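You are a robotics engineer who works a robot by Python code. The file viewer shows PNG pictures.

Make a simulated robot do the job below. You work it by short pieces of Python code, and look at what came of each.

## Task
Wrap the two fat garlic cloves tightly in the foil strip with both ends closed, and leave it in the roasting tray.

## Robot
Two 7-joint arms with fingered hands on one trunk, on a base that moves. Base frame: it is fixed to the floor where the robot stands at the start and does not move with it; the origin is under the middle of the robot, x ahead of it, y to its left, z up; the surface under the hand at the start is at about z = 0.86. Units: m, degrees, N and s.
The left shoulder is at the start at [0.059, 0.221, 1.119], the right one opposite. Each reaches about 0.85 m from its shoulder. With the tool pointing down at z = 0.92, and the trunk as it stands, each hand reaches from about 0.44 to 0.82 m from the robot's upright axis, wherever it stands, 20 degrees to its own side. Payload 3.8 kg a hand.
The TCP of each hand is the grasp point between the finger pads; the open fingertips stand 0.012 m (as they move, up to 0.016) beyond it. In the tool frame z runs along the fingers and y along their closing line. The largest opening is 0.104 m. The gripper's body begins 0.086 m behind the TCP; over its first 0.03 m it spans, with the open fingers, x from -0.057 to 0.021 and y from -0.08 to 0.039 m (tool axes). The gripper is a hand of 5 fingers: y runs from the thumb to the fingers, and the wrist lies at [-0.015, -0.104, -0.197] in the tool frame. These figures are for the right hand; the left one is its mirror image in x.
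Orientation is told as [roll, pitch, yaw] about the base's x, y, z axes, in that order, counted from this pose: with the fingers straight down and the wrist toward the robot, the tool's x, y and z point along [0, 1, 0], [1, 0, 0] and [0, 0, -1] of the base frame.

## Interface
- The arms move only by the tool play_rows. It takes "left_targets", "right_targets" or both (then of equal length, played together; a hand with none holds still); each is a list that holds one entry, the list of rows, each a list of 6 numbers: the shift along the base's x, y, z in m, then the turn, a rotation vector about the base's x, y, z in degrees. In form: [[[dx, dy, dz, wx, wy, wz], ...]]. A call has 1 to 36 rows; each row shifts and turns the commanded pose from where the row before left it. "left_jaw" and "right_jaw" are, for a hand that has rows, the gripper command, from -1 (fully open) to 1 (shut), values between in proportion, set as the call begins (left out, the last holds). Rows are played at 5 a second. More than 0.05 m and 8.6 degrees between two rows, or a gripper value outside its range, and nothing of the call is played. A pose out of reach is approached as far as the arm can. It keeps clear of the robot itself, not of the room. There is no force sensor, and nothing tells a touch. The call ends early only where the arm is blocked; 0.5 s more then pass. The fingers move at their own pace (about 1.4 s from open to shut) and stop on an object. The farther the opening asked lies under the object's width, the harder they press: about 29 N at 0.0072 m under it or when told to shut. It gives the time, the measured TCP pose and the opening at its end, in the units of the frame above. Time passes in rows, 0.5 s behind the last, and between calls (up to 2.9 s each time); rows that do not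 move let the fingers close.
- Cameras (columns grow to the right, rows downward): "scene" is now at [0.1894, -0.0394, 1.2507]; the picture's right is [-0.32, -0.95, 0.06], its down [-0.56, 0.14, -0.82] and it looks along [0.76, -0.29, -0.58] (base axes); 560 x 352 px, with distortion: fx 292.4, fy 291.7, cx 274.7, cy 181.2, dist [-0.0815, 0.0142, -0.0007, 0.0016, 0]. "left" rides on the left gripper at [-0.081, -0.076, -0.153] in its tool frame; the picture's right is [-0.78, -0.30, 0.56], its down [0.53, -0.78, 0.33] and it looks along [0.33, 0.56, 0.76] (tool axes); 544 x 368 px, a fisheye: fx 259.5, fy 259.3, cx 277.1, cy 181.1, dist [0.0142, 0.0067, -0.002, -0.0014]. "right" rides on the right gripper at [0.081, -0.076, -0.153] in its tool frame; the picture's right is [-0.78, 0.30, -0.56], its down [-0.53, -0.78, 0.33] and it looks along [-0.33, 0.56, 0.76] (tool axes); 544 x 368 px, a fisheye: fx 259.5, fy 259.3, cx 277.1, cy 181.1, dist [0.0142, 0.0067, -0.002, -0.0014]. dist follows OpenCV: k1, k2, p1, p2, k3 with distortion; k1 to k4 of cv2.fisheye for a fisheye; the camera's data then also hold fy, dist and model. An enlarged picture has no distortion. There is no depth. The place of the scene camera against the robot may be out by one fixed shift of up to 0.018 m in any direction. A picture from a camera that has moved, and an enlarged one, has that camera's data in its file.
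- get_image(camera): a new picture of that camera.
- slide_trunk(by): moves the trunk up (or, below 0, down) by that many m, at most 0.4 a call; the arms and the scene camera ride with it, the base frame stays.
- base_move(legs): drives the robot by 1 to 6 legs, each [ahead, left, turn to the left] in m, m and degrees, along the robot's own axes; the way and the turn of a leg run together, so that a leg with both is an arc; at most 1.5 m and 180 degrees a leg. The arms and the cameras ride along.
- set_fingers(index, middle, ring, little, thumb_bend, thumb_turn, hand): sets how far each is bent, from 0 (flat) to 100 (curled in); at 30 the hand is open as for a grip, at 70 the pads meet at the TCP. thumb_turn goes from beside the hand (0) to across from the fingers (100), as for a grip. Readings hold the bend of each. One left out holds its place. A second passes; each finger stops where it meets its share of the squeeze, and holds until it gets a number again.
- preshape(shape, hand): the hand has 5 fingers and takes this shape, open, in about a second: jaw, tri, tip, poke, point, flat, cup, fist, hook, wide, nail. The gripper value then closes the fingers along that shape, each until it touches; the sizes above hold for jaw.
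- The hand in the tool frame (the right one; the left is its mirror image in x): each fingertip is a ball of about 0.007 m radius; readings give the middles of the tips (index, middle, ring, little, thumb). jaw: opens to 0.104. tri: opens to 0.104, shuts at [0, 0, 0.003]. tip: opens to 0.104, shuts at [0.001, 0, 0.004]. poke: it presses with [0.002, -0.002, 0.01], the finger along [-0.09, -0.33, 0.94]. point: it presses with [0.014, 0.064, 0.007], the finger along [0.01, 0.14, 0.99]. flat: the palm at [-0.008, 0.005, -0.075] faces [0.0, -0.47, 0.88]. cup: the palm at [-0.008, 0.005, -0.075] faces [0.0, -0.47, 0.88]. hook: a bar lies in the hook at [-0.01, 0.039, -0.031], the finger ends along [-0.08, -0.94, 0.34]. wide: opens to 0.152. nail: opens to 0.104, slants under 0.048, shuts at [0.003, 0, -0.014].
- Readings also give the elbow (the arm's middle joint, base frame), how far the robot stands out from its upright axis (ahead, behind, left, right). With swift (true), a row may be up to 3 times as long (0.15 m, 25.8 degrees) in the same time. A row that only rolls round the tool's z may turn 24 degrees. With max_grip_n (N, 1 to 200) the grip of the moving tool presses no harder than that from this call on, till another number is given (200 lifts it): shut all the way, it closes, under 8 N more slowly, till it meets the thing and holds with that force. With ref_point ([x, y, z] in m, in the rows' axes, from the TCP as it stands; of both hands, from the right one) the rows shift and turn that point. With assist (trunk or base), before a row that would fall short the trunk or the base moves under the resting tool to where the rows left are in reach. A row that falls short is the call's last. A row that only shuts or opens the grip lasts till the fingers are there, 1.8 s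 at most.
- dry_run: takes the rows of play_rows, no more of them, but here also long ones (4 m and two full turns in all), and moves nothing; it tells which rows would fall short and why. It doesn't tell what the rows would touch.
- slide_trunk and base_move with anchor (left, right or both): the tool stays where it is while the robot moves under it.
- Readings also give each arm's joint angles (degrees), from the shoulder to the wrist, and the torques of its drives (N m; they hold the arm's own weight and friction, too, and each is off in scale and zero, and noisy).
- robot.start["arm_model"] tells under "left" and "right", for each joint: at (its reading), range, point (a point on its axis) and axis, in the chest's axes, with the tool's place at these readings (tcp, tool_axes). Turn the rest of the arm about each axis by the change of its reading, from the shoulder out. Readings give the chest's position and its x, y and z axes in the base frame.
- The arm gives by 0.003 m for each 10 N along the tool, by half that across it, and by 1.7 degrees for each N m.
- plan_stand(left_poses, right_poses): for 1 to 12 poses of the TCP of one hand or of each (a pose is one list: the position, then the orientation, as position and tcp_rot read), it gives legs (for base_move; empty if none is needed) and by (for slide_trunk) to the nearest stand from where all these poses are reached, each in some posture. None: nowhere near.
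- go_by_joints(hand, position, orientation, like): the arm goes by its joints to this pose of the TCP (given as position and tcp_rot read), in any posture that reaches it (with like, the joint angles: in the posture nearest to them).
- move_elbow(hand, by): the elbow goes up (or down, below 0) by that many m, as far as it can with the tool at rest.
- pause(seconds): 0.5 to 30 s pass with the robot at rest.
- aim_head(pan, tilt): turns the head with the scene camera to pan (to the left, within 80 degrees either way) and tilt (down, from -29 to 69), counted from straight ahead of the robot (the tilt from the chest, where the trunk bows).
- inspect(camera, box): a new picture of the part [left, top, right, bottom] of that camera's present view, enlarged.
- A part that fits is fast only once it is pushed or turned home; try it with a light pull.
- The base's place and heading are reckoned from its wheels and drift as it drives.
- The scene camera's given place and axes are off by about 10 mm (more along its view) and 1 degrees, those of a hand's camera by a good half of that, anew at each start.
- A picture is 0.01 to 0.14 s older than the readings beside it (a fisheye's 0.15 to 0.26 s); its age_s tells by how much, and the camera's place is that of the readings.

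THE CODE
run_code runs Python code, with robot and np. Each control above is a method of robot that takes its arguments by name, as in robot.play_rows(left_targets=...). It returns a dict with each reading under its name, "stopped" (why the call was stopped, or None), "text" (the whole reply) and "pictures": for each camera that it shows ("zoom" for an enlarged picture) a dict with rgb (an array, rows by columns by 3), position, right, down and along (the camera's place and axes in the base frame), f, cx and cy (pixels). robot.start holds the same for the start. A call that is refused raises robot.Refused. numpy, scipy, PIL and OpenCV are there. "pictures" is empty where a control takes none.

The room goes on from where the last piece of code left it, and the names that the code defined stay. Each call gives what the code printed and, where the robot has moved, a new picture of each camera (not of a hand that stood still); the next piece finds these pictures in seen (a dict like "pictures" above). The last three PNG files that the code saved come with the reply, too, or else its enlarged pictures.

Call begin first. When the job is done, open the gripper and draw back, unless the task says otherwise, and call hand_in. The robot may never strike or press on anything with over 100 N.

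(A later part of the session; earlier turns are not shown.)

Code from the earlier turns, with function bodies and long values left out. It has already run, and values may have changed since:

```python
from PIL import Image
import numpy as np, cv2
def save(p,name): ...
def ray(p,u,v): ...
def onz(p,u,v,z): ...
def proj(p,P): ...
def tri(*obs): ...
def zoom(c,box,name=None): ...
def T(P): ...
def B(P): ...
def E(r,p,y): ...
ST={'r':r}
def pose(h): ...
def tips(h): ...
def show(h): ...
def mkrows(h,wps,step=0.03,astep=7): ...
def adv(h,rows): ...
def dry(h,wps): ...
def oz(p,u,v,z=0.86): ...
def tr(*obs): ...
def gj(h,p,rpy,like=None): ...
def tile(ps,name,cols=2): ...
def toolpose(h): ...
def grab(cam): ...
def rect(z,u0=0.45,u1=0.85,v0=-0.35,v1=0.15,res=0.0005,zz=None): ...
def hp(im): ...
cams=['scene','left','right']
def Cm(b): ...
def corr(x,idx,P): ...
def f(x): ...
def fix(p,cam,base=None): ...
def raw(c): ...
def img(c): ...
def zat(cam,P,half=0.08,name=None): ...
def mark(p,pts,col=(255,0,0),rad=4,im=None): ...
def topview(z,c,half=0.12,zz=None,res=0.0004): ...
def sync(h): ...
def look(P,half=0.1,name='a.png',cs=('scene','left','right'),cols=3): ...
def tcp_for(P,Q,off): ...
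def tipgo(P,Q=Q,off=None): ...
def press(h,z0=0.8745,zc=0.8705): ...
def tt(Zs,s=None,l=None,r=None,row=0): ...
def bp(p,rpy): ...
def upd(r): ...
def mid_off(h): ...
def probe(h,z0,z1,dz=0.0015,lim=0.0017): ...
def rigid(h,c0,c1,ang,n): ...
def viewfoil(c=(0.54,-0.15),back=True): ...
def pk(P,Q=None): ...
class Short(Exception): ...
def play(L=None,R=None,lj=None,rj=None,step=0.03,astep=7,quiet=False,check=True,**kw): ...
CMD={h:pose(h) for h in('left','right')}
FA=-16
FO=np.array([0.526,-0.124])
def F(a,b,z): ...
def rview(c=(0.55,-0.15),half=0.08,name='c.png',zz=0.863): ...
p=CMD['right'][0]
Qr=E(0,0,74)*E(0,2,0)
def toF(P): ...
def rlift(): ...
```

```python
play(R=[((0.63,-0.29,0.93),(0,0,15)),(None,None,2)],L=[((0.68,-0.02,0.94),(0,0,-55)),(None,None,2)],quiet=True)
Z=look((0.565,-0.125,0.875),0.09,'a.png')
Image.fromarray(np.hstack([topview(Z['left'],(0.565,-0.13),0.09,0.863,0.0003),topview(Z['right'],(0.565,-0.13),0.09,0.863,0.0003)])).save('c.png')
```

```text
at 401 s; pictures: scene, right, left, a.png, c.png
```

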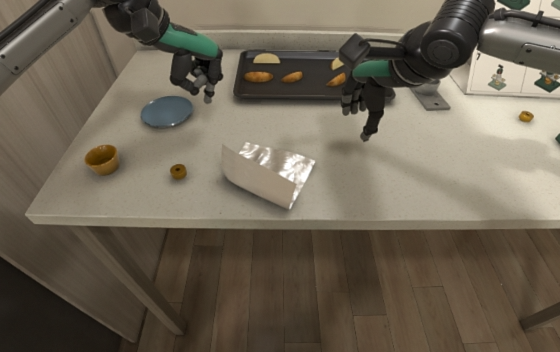

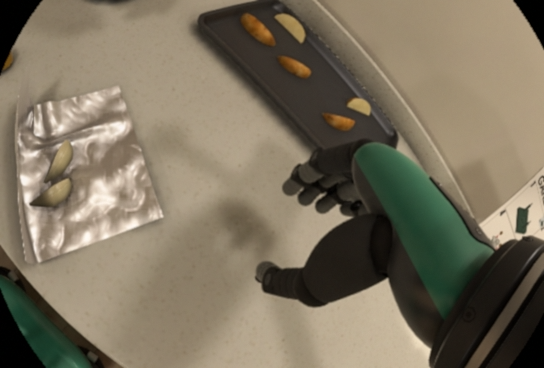

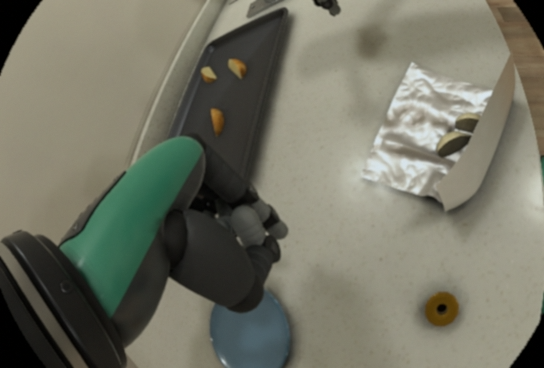

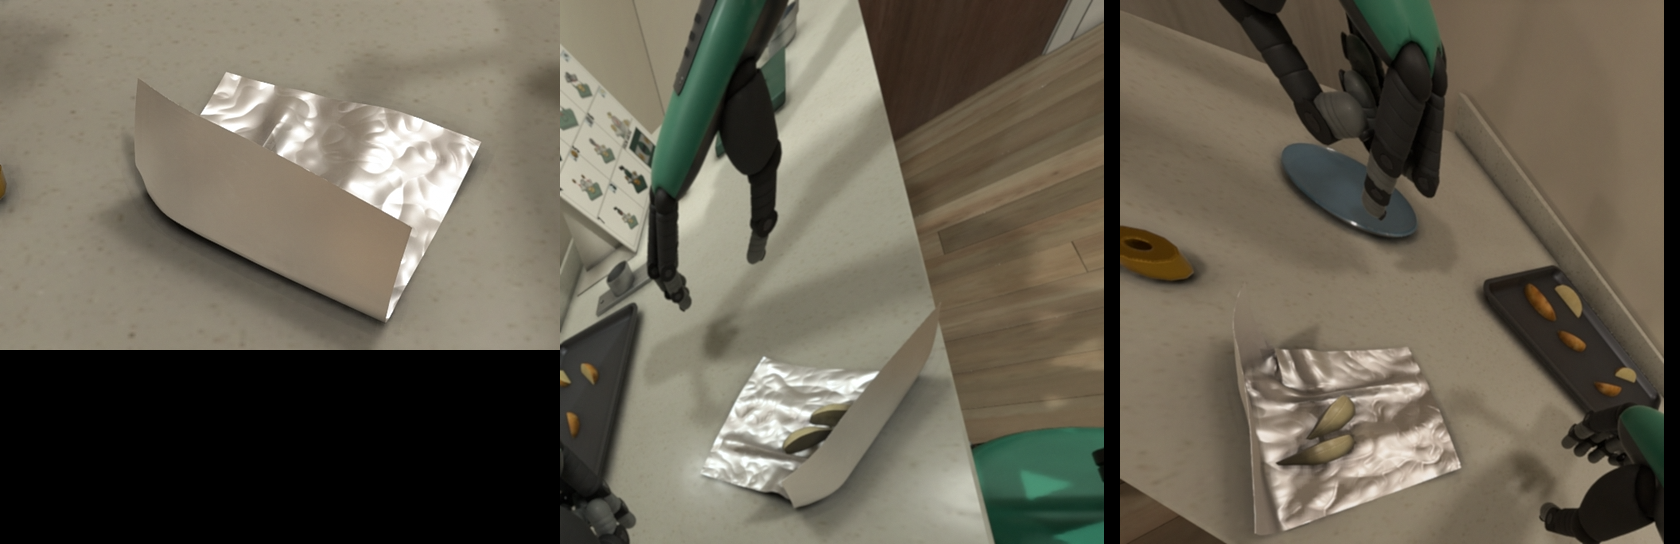

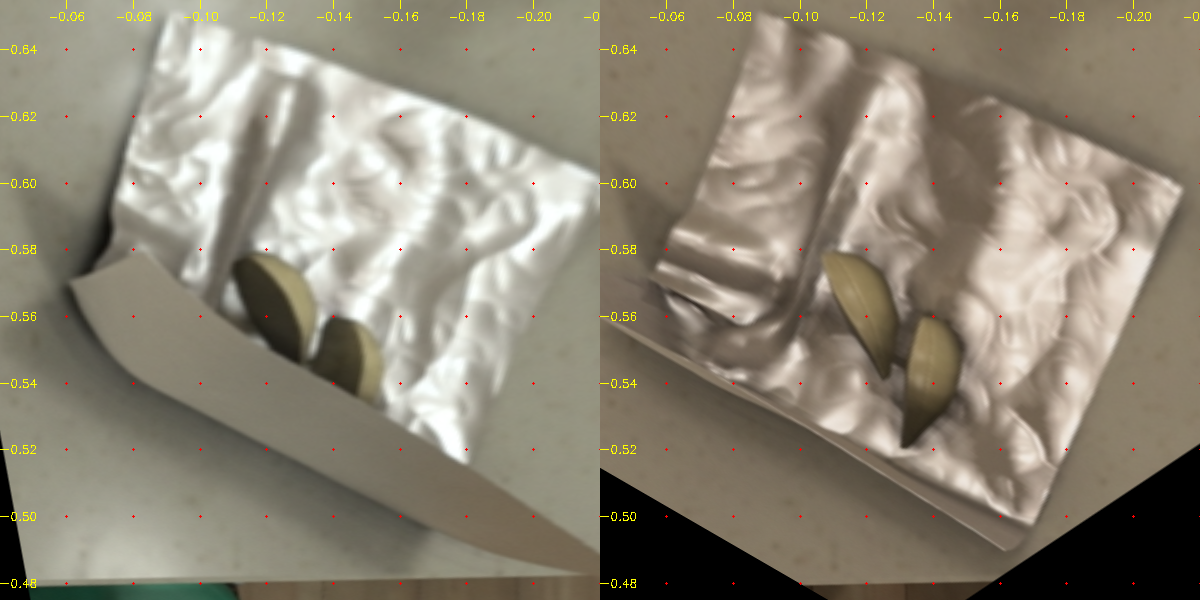

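```python
FA=-24; FO=np.array([0.527,-0.1107])
play(R=[((0.60,-0.38,0.95),(0,0,15))],quiet=True)
upd(robot.preshape(shape='jaw',hand='left'))
Ql=E(0,0,-87.5+FA)
play(L=[(F(0.092,0.0,0.93),Ql),(F(0.088,0.0,0.88),Ql,4),(None,None,2)],lj=-0.3,max_grip_n=200)
probe('left',0.874,0.8705,dz=0.00175,lim=0.003)
print(toF(tips('left')))
play(L=rigid('left',F(0.028,0,0),(0.535,-0.150),24,12)+[(None,None,2)])
print(tips('left'))
Z=look((0.55,-0.15,0.875),0.09,'a.png')
```

```text
left [ 0.6078 -0.148   0.8788] [  -0.1   -0.1 -111.4] gap 0.0669 bend [44.0, 44.0, 44.0, 45.0, 44.0, 99.0] elbow [0.374 0.102 1.048] q [77.3, 10.5, -57.8, 52.2, 92.4, -89.0, -76.3] t 406.9
   err [ 0.0004 -0.0015 -0.0012] [-0.1  0.1  0.1]
0.874 [ 0.0008  0.0002 -0.0008] [0.8698 0.8698 0.8734 0.8861 0.87  ] [17.61, 0.08, 5.23, 3.71, 0.71, 0.22, 0.01]
0.8722 [0.0008 0.     0.0008] [0.8696 0.8696 0.8733 0.886  0.8698] [16.6, 0.68, 4.72, 3.52, 0.56, 0.15, -0.02]
0.8705 [ 0.0007 -0.0003  0.0021] [0.8692 0.8692 0.8729 0.8856 0.87  ] [15.73, 0.71, 3.68, 3.09, 0.15, 0.19, 0.01]
[[ 0.0844 -0.0416  0.8692]
 [ 0.1018 -0.0401  0.8692]
 [ 0.1183 -0.0406  0.8729]
 [ 0.1322 -0.0409  0.8856]
 [ 0.0867  0.0421  0.87  ]]
left [ 0.5964 -0.1515  0.8717] [  0.   -0.5 -87.7] gap 0.0673 bend [44.0, 44.0, 44.0, 45.0, 44.0, 99.0] elbow [0.349 0.156 1.019] q [70.4, 21.4, -58.4, 74.6, 85.6, -74.1, -46.4] t 412.3
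   err [ 0.0014 -0.0015  0.0012] [-0.5 -0.  -0.2]
[[ 0.5919 -0.1931  0.8686]
 [ 0.6093 -0.1917  0.8686]
 [ 0.6258 -0.1922  0.8723]
 [ 0.6397 -0.1925  0.885 ]
 [ 0.5945 -0.1094  0.8688]]
at 412 s; pictures: scene, right, left, a.png
```

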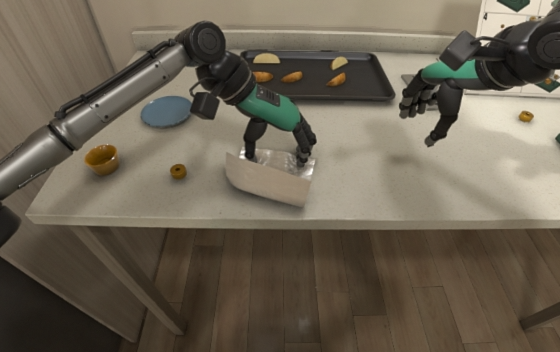

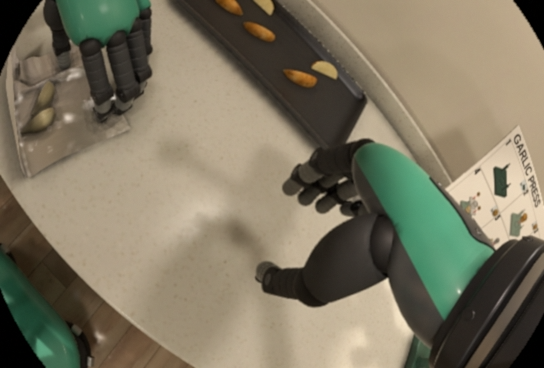

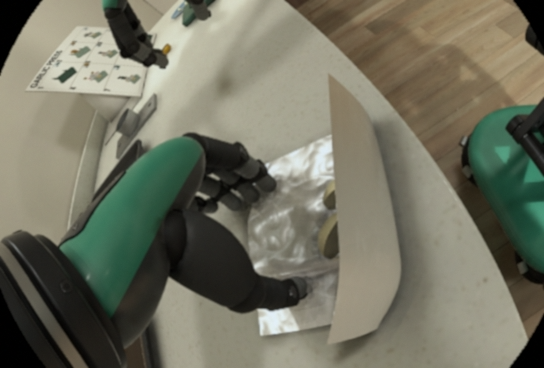

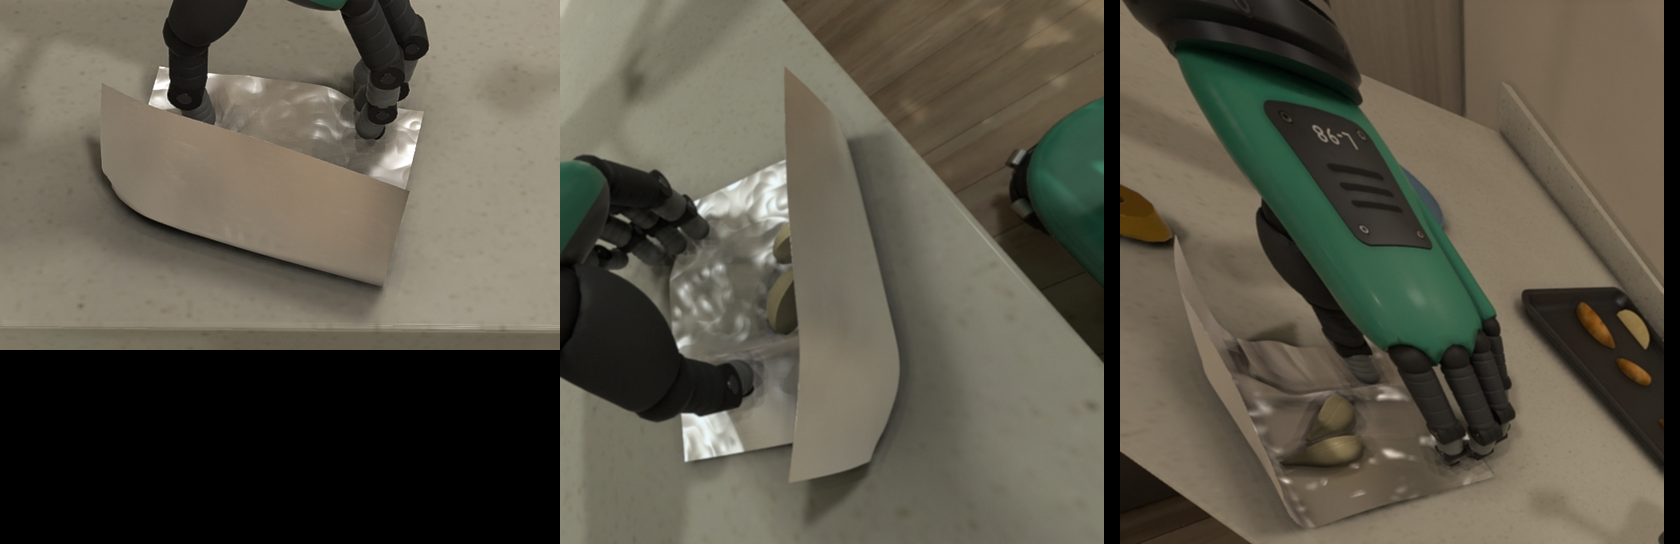

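```python
p=CMD['left'][0]
play(L=[((p[0],p[1],0.89),None,3)],quiet=True)
zr=zat('right',(0.56,-0.15,0.865),0.1)
Image.fromarray(topview(zr,(0.565,-0.145),0.09,0.862,0.0003)).save('c.png')
zi=zat('right',tips('left')[0],0.025,'b.png')
```

```text
at 413 s; pictures: scene, left, c.png, b.png
```

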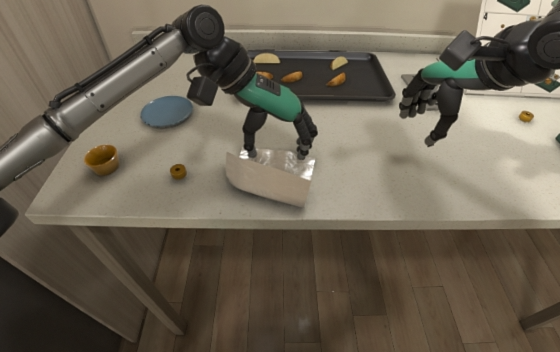

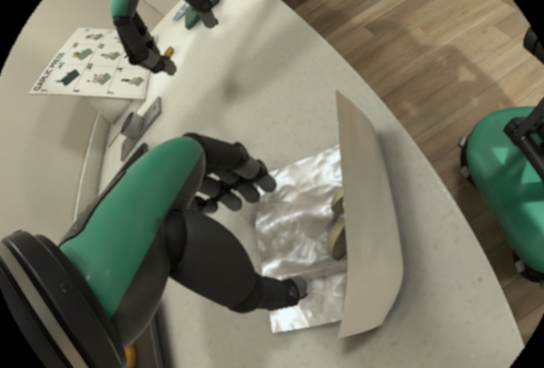

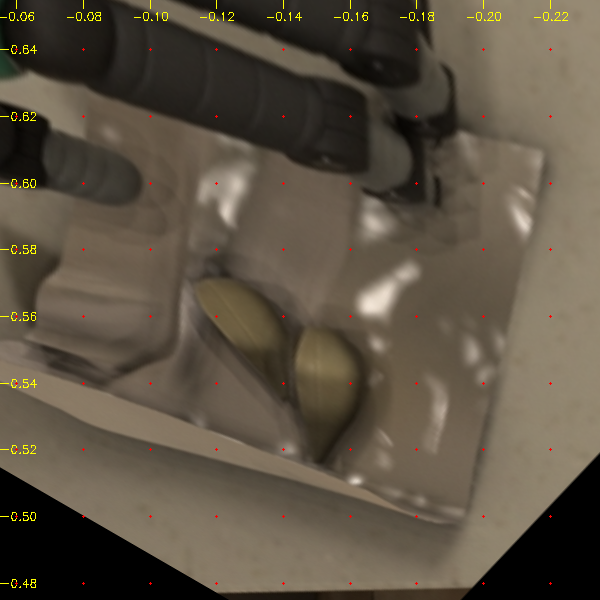

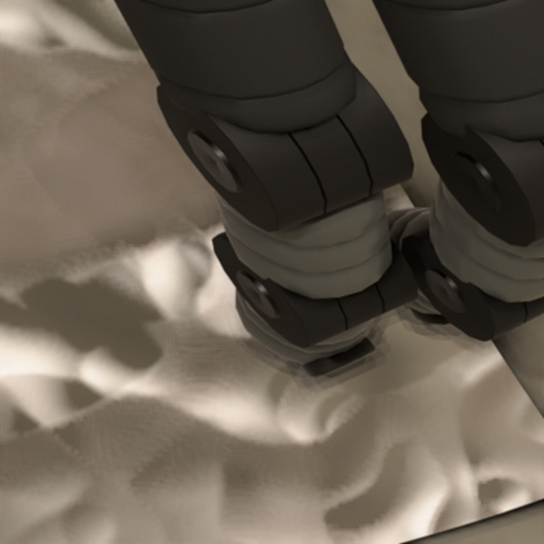

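```python
FA=-13; FO=np.array([0.514,-0.129])
Ql=E(0,0,-87.5+FA)
play(L=[(F(0.086,0.0,0.89),Ql),(F(0.086,0.0,0.877),Ql,3),(F(0.086,0.0,0.8685),Ql,3),(None,None,2)],lj=-0.4)
print(toF(tips('left')),ST['r']['left_joint torques'])
play(L=rigid('left',F(0.028,0,0),(0.535,-0.150),13,9)+[(None,None,2)])
print(tips('left'))
Z=look((0.55,-0.15,0.875),0.09,'a.png')
Image.fromarray(topview(Z['right'],(0.555,-0.15),0.09,0.862,0.0003)).save('c.png')
```

```text
left [ 0.5994 -0.1488  0.871 ] [   0.2   -0.6 -100.3] gap 0.0717 bend [42.0, 43.0, 42.0, 42.0, 42.0, 99.0] elbow [0.356 0.134 1.029] q [72.7, 16.6, -57.5, 64.6, 89.9, -81.5, -62.4] t 415.6
   err [ 0.0016 -0.0004  0.0025] [-0.6 -0.1  0.2]
[[ 0.084  -0.0441  0.8676]
 [ 0.101  -0.0427  0.8668]
 [ 0.1176 -0.0432  0.8715]
 [ 0.1316 -0.0432  0.8853]
 [ 0.0853  0.0449  0.8675]] [13.09, 1.15, 3.7, 2.76, -0.03, 0.25, -0.08]
left [ 0.5927 -0.1516  0.8718] [  0.2  -0.2 -87.6] gap 0.0497 bend [52.0, 50.0, 54.0, 54.0, 51.0, 100.0] elbow [0.351 0.158 1.022] q [70.5, 21.9, -58.9, 75.5, 85.5, -74.0, -45.8] t 418.3
   err [-0.0003 -0.0016  0.0033] [-0.2 -0.2 -0.1]
[[ 0.5878 -0.1832  0.8681]
 [ 0.6048 -0.1834  0.869 ]
 [ 0.6212 -0.18    0.8723]
 [ 0.6355 -0.1794  0.8834]
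 [ 0.5918 -0.1211  0.8687]]
at 418 s; pictures: scene, left, a.png, c.png
```

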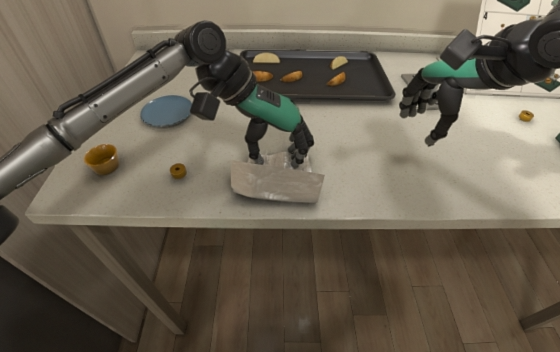

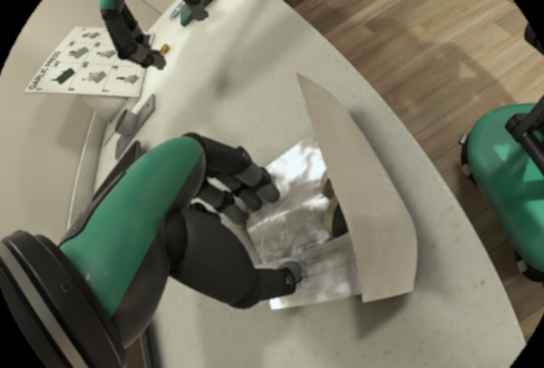

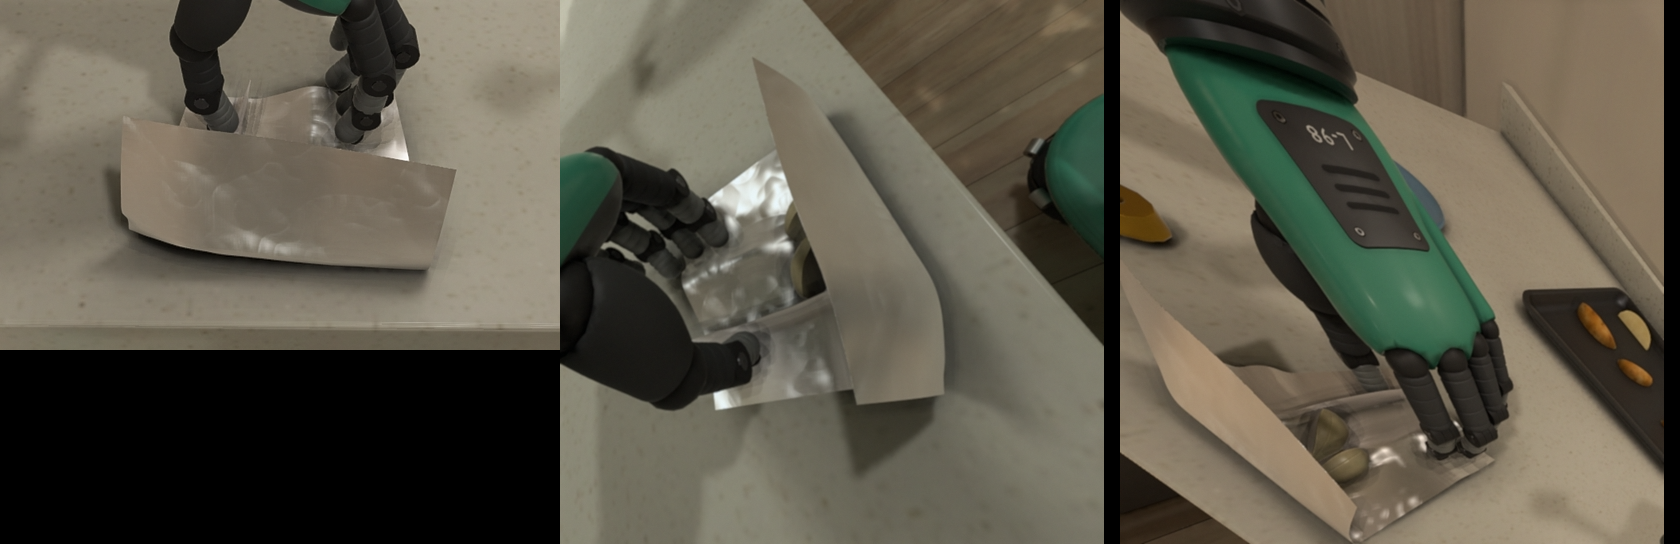

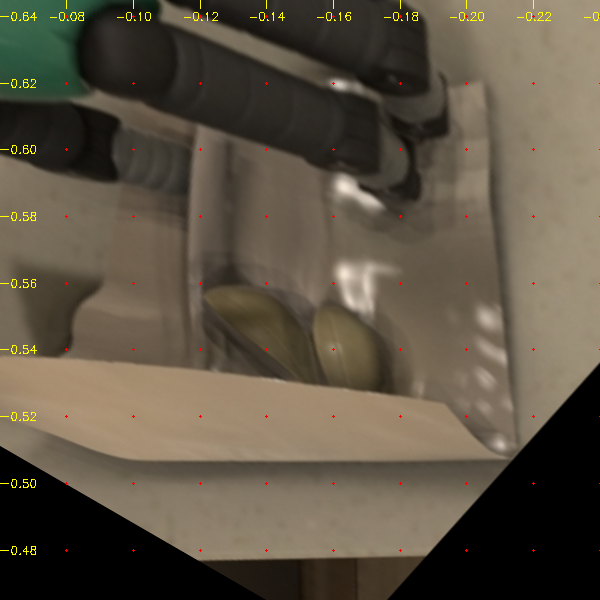

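```python
print([l for l in ST['r']['text'].split('\n') if not l.startswith(('left_','right_'))])
p=CMD['left'][0]
play(L=[((p[0],p[1],0.870),None,1),(None,None,4)],lj=-0.5)
print(tips('left'))
Z=look((0.55,-0.15,0.875),0.09,'a.png')
```

```text
['time_s: 418.3', "left joints allow a turn about the tool's z of: [50.0, -200.0]", 'trunk travel left (down, up): [-0.219, 0.238]', 'robot x, y, heading: [-0.0185, -0.1546, -21.9]', 'stands out: [0.627, 0.367, 0.386, 0.544]', 'chest position: [-0.0061, -0.1599, 1.1449]', 'chest axes: [[0.9174, -0.3693, -0.1481], [0.3735, 0.9276, 0.0004], [0.1373, -0.0557, 0.989]]', 'head pan, tilt: [0.1, 39.9]']
left [ 0.5931 -0.1507  0.8708] [  0.2  -0.3 -87.6] gap 0.0782 bend [40.0, 39.0, 40.0, 41.0, 40.0, 99.0] elbow [0.348 0.158 1.019] q [70.4, 21.9, -58.8, 75.6, 85.5, -73.9, -45.8] t 420.0
   err [ 0.0001 -0.0007  0.0008] [-0.3 -0.2 -0.1]
[[ 0.5898 -0.1963  0.8668]
 [ 0.6068 -0.1979  0.8676]
 [ 0.6231 -0.1957  0.8704]
 [ 0.6384 -0.1951  0.8859]
 [ 0.5912 -0.1038  0.8681]]
at 420 s; pictures: scene, left, a.png
```

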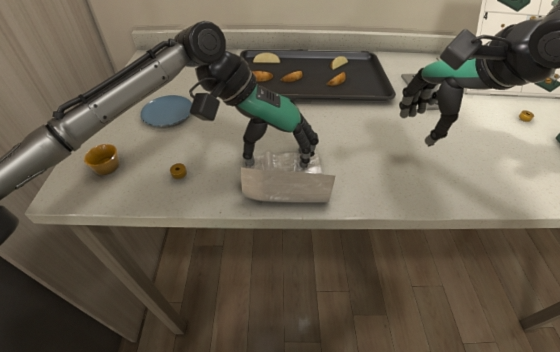

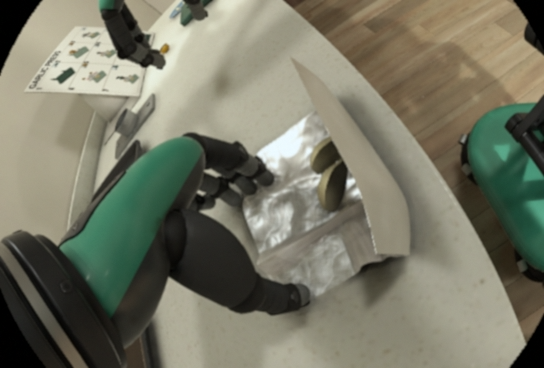

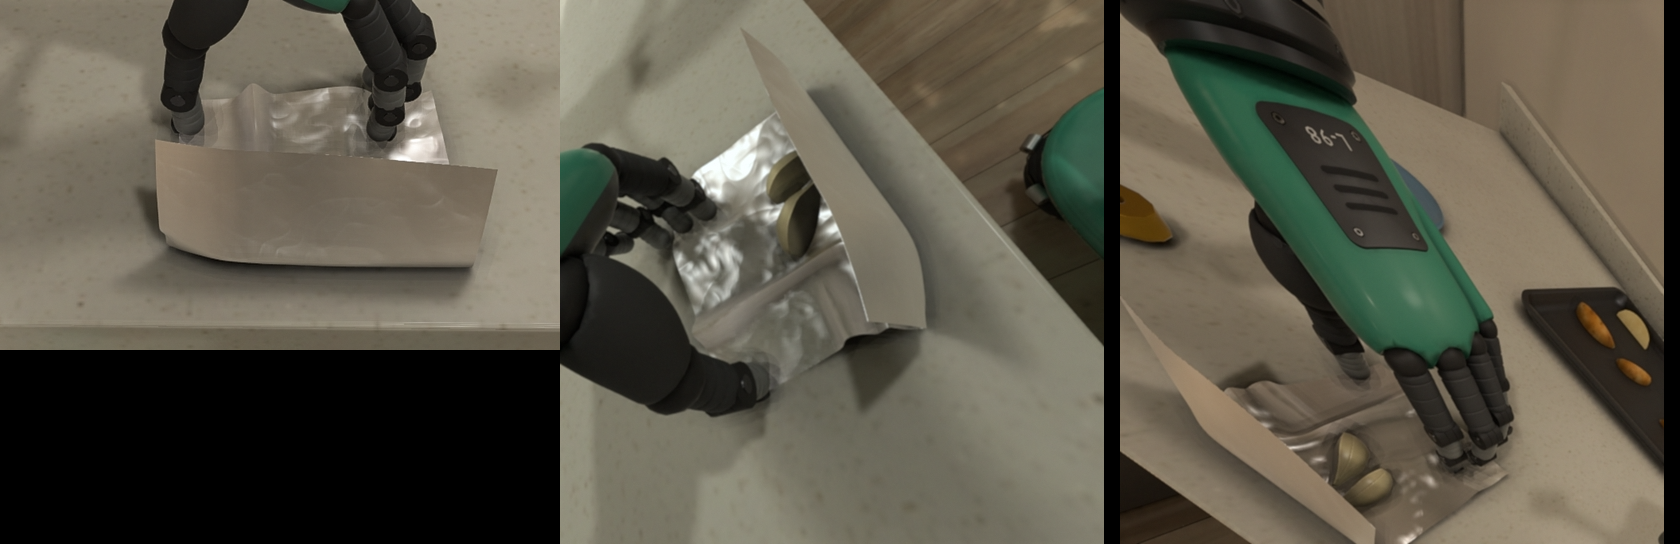

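```python
Image.fromarray(np.hstack([topview(Z['left'],(0.555,-0.165),0.08,0.868,0.0003),topview(Z['right'],(0.555,-0.165),0.08,0.868,0.0003)])).save('c.png')
play(R=[((0.56,-0.40,0.97),(0,-10,20))],quiet=True)
upd(robot.preshape(shape='flat',hand='right'))
Q=E(0,-24,20)
play(R=[tipgo((0.52,-0.32,0.96),Q),tipgo((0.475,-0.20,0.92),Q),tipgo((0.48,-0.158,0.895),Q)])
print(tips('right'))
```

```text
Traceback (most recent call last):
  File "code72", line 6, in <module>
    play(R=[tipgo((0.52,-0.32,0.96),Q),tipgo((0.475,-0.20,0.92),Q),tipgo((0.48,-0.158,0.895),Q)])
    ~~~~^^^^^^^^^^^^^^^^^^^^^^^^^^^^^^^^^^^^^^^^^^^^^^^^^^^^^^^^^^^^^^^^^^^^^^^^^^^^^^^^^^^^^^^^^
  File "code62", line 13, in play
    if 'would fall short' in d: raise Short('dry: '+d.split('\n')[0])
                                ^^^^^^^^^^^^^^^^^^^^^^^^^^^^^^^^^^^^^
Short: dry: right hand would fall short: row 4, 5, 6, 7, 8, 9, 10, 11 (row 4: joint 4 at its end (1 is at the shoulder); short by 0.006 m and 0.0 degrees; the last pose is in reach with the trunk moved by 0.05 m; with assist the robot looks for a place from which the rows are in reach)
at 422 s; pictures: scene, right, c.png
```

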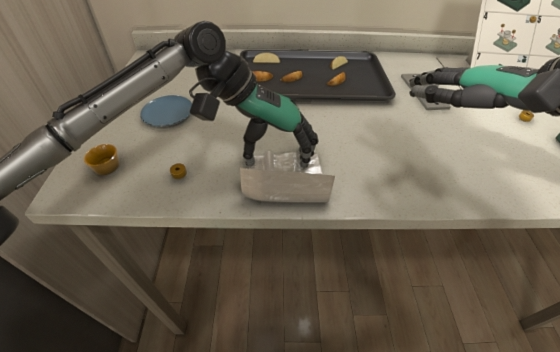

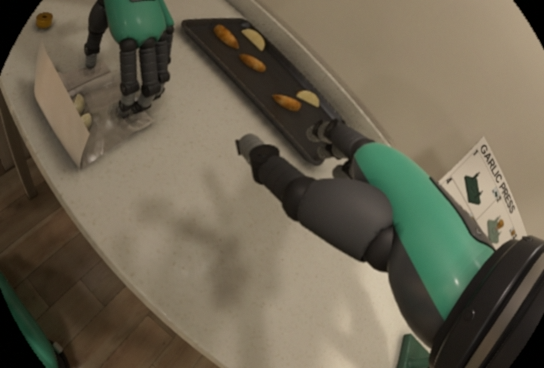

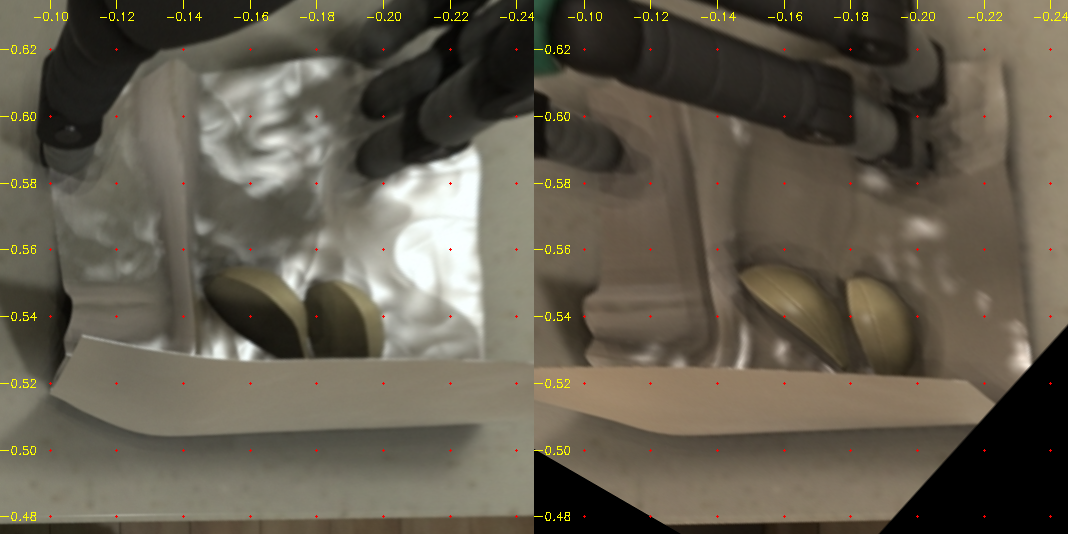

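```python
p=CMD['left'][0]
play(L=[((p[0],p[1],0.895),None,3)],quiet=True)
r=upd(robot.slide_trunk(by=0.08,anchor='both')); upd(robot.pause(seconds=0.6)); CMD={h:pose(h) for h in('left','right')}
Ql=E(0,0,-87.5)
play(L=[((0.594,-0.166,0.89),Ql),(None,None,2),((0.594,-0.166,0.877),Ql,3),((0.594,-0.166,0.870),Ql,3),(None,None,1)],lj=-0.55)
print(tips('left'))
upd(robot.preshape(shape='flat',hand='right')); print(ST['r']['right_bend'],ST['r']['right_fingertips'])
play(R=[tipgo((0.54,-0.34,0.96),Q),tipgo((0.475,-0.22,0.92),Q),tipgo((0.48,-0.162,0.895),Q)])
print(tips('right'))
Z=look((0.53,-0.165,0.88),0.09,'a.png')
```

```text
left [ 0.5946 -0.1676  0.8714] [  0.1  -0.1 -87.5] gap 0.0794 bend [39.0, 39.0, 39.0, 39.0, 40.0, 99.0] elbow [0.325 0.117 1.088] q [63.1, 13.7, -61.9, 58.8, 84.6, -67.2, -56.6] t 427.5
   err [ 0.0006 -0.0016  0.0014] [-0.1 -0.1  0. ]
[[ 0.5904 -0.2147  0.8671]
 [ 0.608  -0.2152  0.8677]
 [ 0.625  -0.2147  0.8708]
 [ 0.6397 -0.2146  0.8865]
 [ 0.5927 -0.1198  0.8685]]
[0.0, 0.0, 0.0, 2.0, 70.0, 0.0] [[0.0125, 0.0966, -0.0239], [-0.0107, 0.1057, -0.02], [-0.0331, 0.0983, -0.0241], [-0.054, 0.074, -0.0335], [0.0394, 0.056, -0.0471]]
right [ 0.3922 -0.183   0.834 ] [  0.2 -24.   20. ] gap 0.0961 bend [0.0, 0.0, 0.0, 1.0, 70.0, 0.0] elbow [ 0.239 -0.568  1.08 ] q [54.1, 48.1, -107.9, 129.5, -26.9, -68.7, 96.1] t 431.6
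   err [-0.001   0.0001  0.0007] [0.2 0.1 0.1]
[[ 0.4617 -0.1445  0.8952]
 [ 0.479  -0.1628  0.8952]
 [ 0.4787 -0.1868  0.8959]
 [ 0.4621 -0.2162  0.8949]
 [ 0.4088 -0.1352  0.8999]]
at 432 s; pictures: scene, right, left, a.png
```

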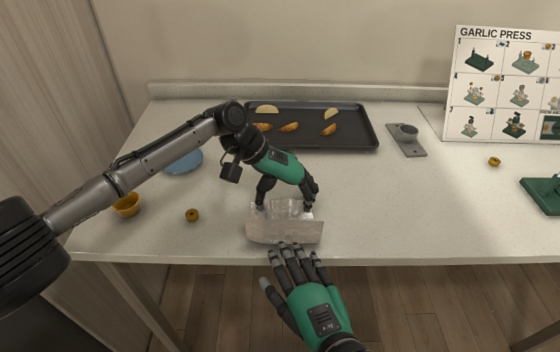

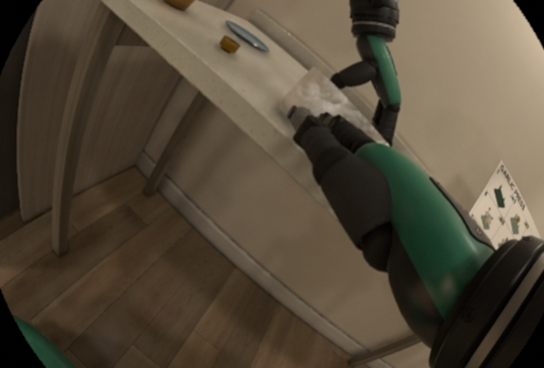

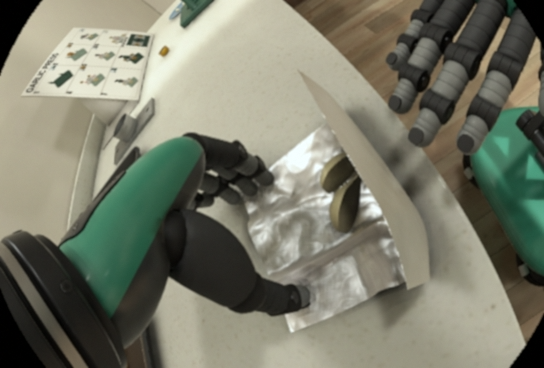

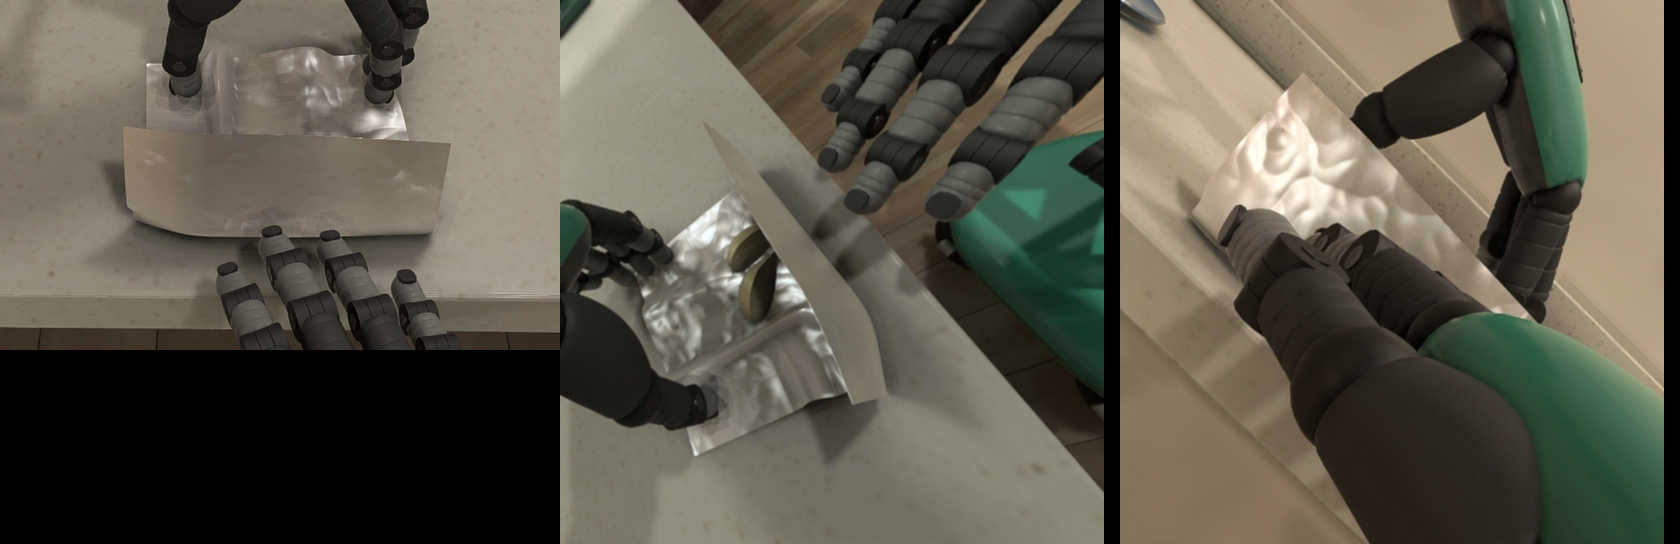

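```python
play(R=[tipgo((0.51,-0.162,0.895),Q),tipgo((0.535,-0.162,0.893),Q),tipgo((0.552,-0.162,0.886),Q),(None,None,1)],step=0.005)
print(tips('right'),ST['r']['right_joint torques'])
Z=look((0.54,-0.165,0.875),0.08,'a.png')
```

```text
right [ 0.4654 -0.1837  0.8259] [  0.2 -24.   20. ] gap 0.0961 bend [0.0, 0.0, 0.0, 0.0, 70.0, 0.0] elbow [ 0.256 -0.558  1.09 ] q [59.4, 45.5, -104.7, 119.1, -19.6, -59.1, 96.5] t 435.1
   err [ 0.0002 -0.0007  0.0016] [0.2 0.1 0.1]
[[ 0.535  -0.1452  0.8871]
 [ 0.5522 -0.1636  0.8871]
 [ 0.552  -0.1875  0.8878]
 [ 0.534  -0.216   0.8866]
 [ 0.482  -0.1359  0.8918]] [8.57, 2.07, 6.3, 4.94, -0.73, -0.12, -0.09]
at 435 s; pictures: scene, right, a.png
```

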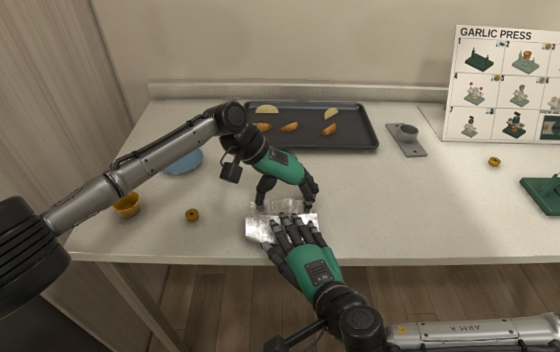

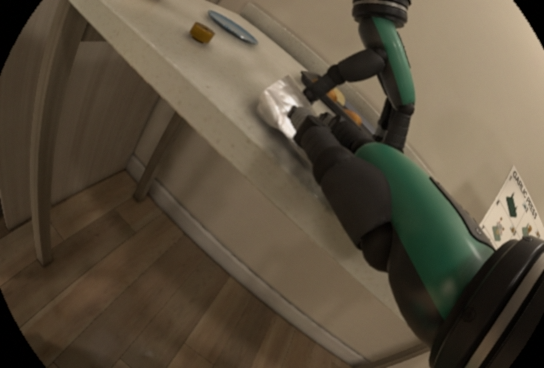

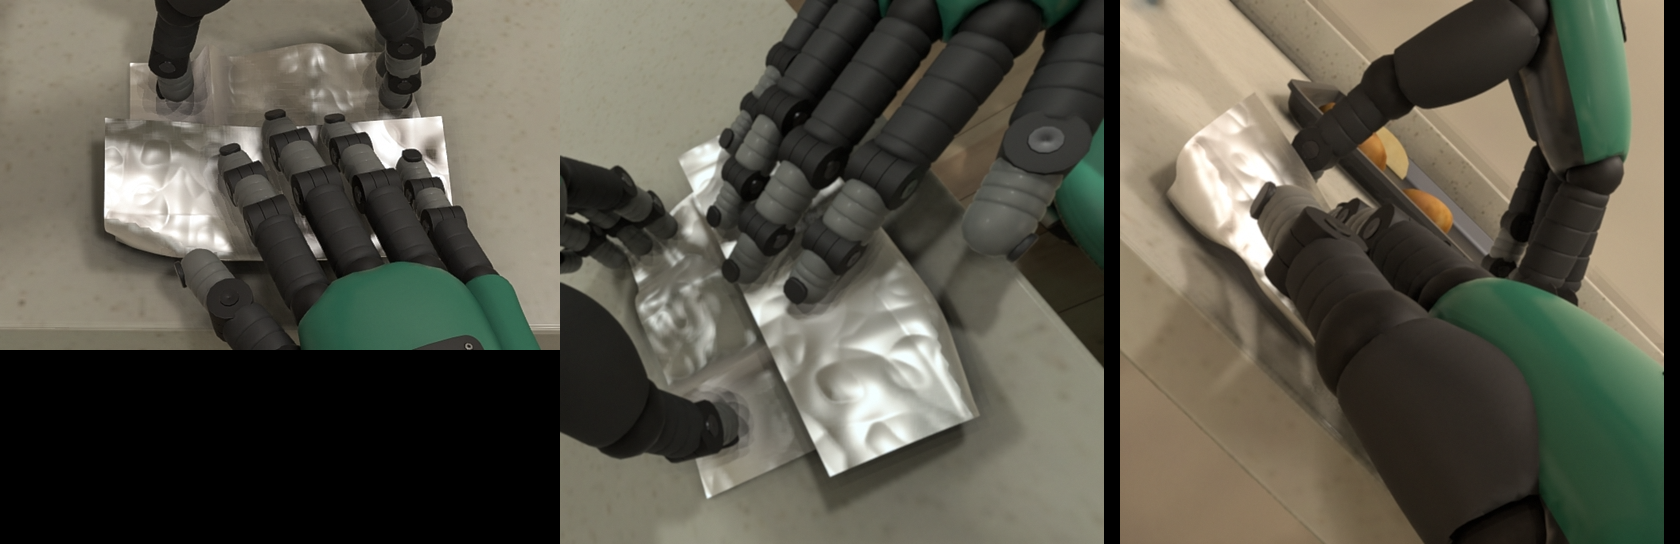

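```python
r=upd(robot.set_fingers(index=14,little=18,middle=3,ring=3,hand='right')); print(r['right_bend']); print(tips('right'),r['right_joint torques'])
Z1={c:zat(c,(0.54,-0.165,0.875),0.08*(1.4 if c=='scene' else 1)) for c in cams}
r=upd(robot.set_fingers(index=0,little=0,middle=0,ring=0,hand='right'))
play(R=[tipgo((0.545,-0.162,0.915),Q),tipgo((0.49,-0.18,0.935),Q)],step=0.008)
Z={c:zat(c,(0.54,-0.165,0.875),0.08*(1.4 if c=='scene' else 1)) for c in cams}
tile([Z1[c] for c in cams]+[Z[c] for c in cams],'a.png',3)
```

```text
[4.0, 0.0, 3.0, 10.0, 70.0, 0.0]
[[ 0.5339 -0.1483  0.8853]
 [ 0.5535 -0.1641  0.8881]
 [ 0.5501 -0.1876  0.8838]
 [ 0.5307 -0.2147  0.8814]
 [ 0.4822 -0.1361  0.8921]] [8.03, 2.12, 5.99, 5.06, -0.8, -0.18, 0.04]
right [ 0.4051 -0.2009  0.8764] [  0.2 -24.   20. ] gap 0.0385 bend [0.0, 0.0, 0.0, 0.0, 70.0, 0.0] elbow [ 0.23  -0.591  1.113] q [60.1, 54.4, -107.0, 136.4, -21.0, -67.3, 93.4] t 440.7
   err [0.0019 0.0002 0.0031] [0.2 0.1 0.1]
at 441 s; pictures: scene, right, a.png
```

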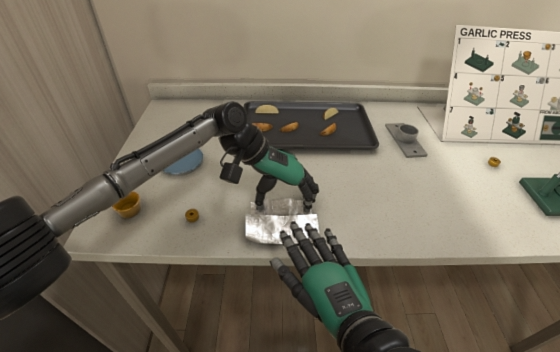

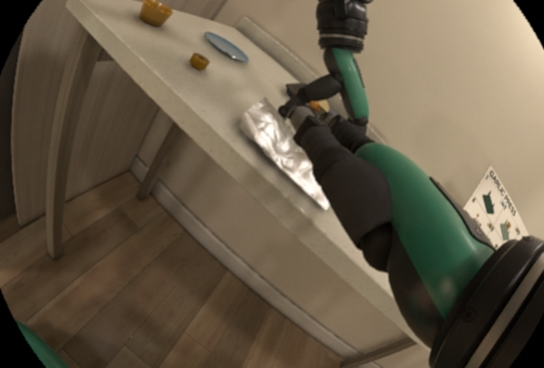

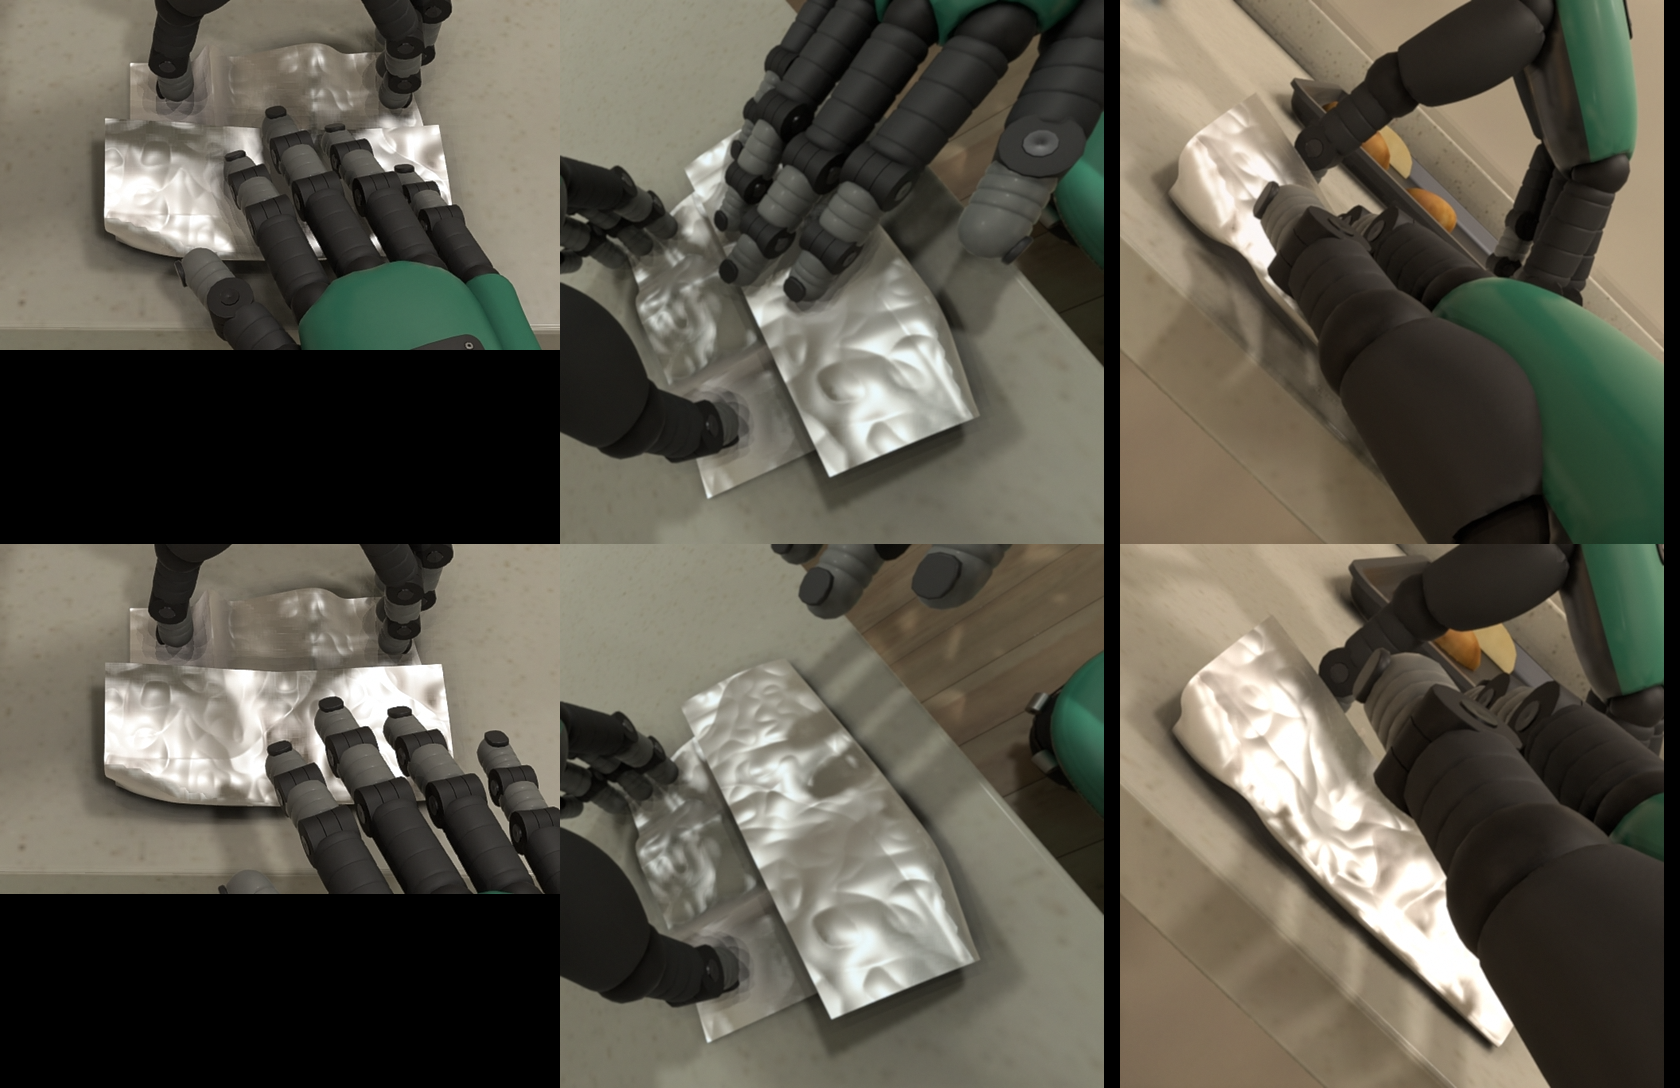

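```python
p=CMD['left'][0]
play(L=[((p[0],p[1],0.90),None,3),((0.70,-0.06,0.94),(0,0,-65))],quiet=True)
Qp=E(0,0,80)*E(0,-24,0)
play(R=[tipgo((0.52,-0.26,0.94),Q),tipgo((0.60,-0.28,0.91),Qp),(None,None,2)])
Z=look((0.545,-0.17,0.872),0.07,'a.png')
zs=zat('scene',(0.555,-0.165,0.865),0.12)
Image.fromarray(np.hstack([topview(zs,(0.555,-0.165),0.08,0.864,0.0003),topview(Z['left'],(0.555,-0.165),0.08,0.864,0.0003)])).save('c.png')
```

```text
right [ 0.5755 -0.3662  0.85  ] [  0.1 -24.2  80.1] gap 0.0385 bend [0.0, 3.0, 0.0, 0.0, 70.0, 0.0] elbow [ 0.265 -0.573  1.131] q [67.1, 49.8, -88.7, 60.0, -25.8, 60.4, 75.8] t 446.3
   err [ 0.0007 -0.0005  0.0017] [0.2 0.1 0.1]
at 446 s; pictures: scene, right, left, a.png, c.png
```

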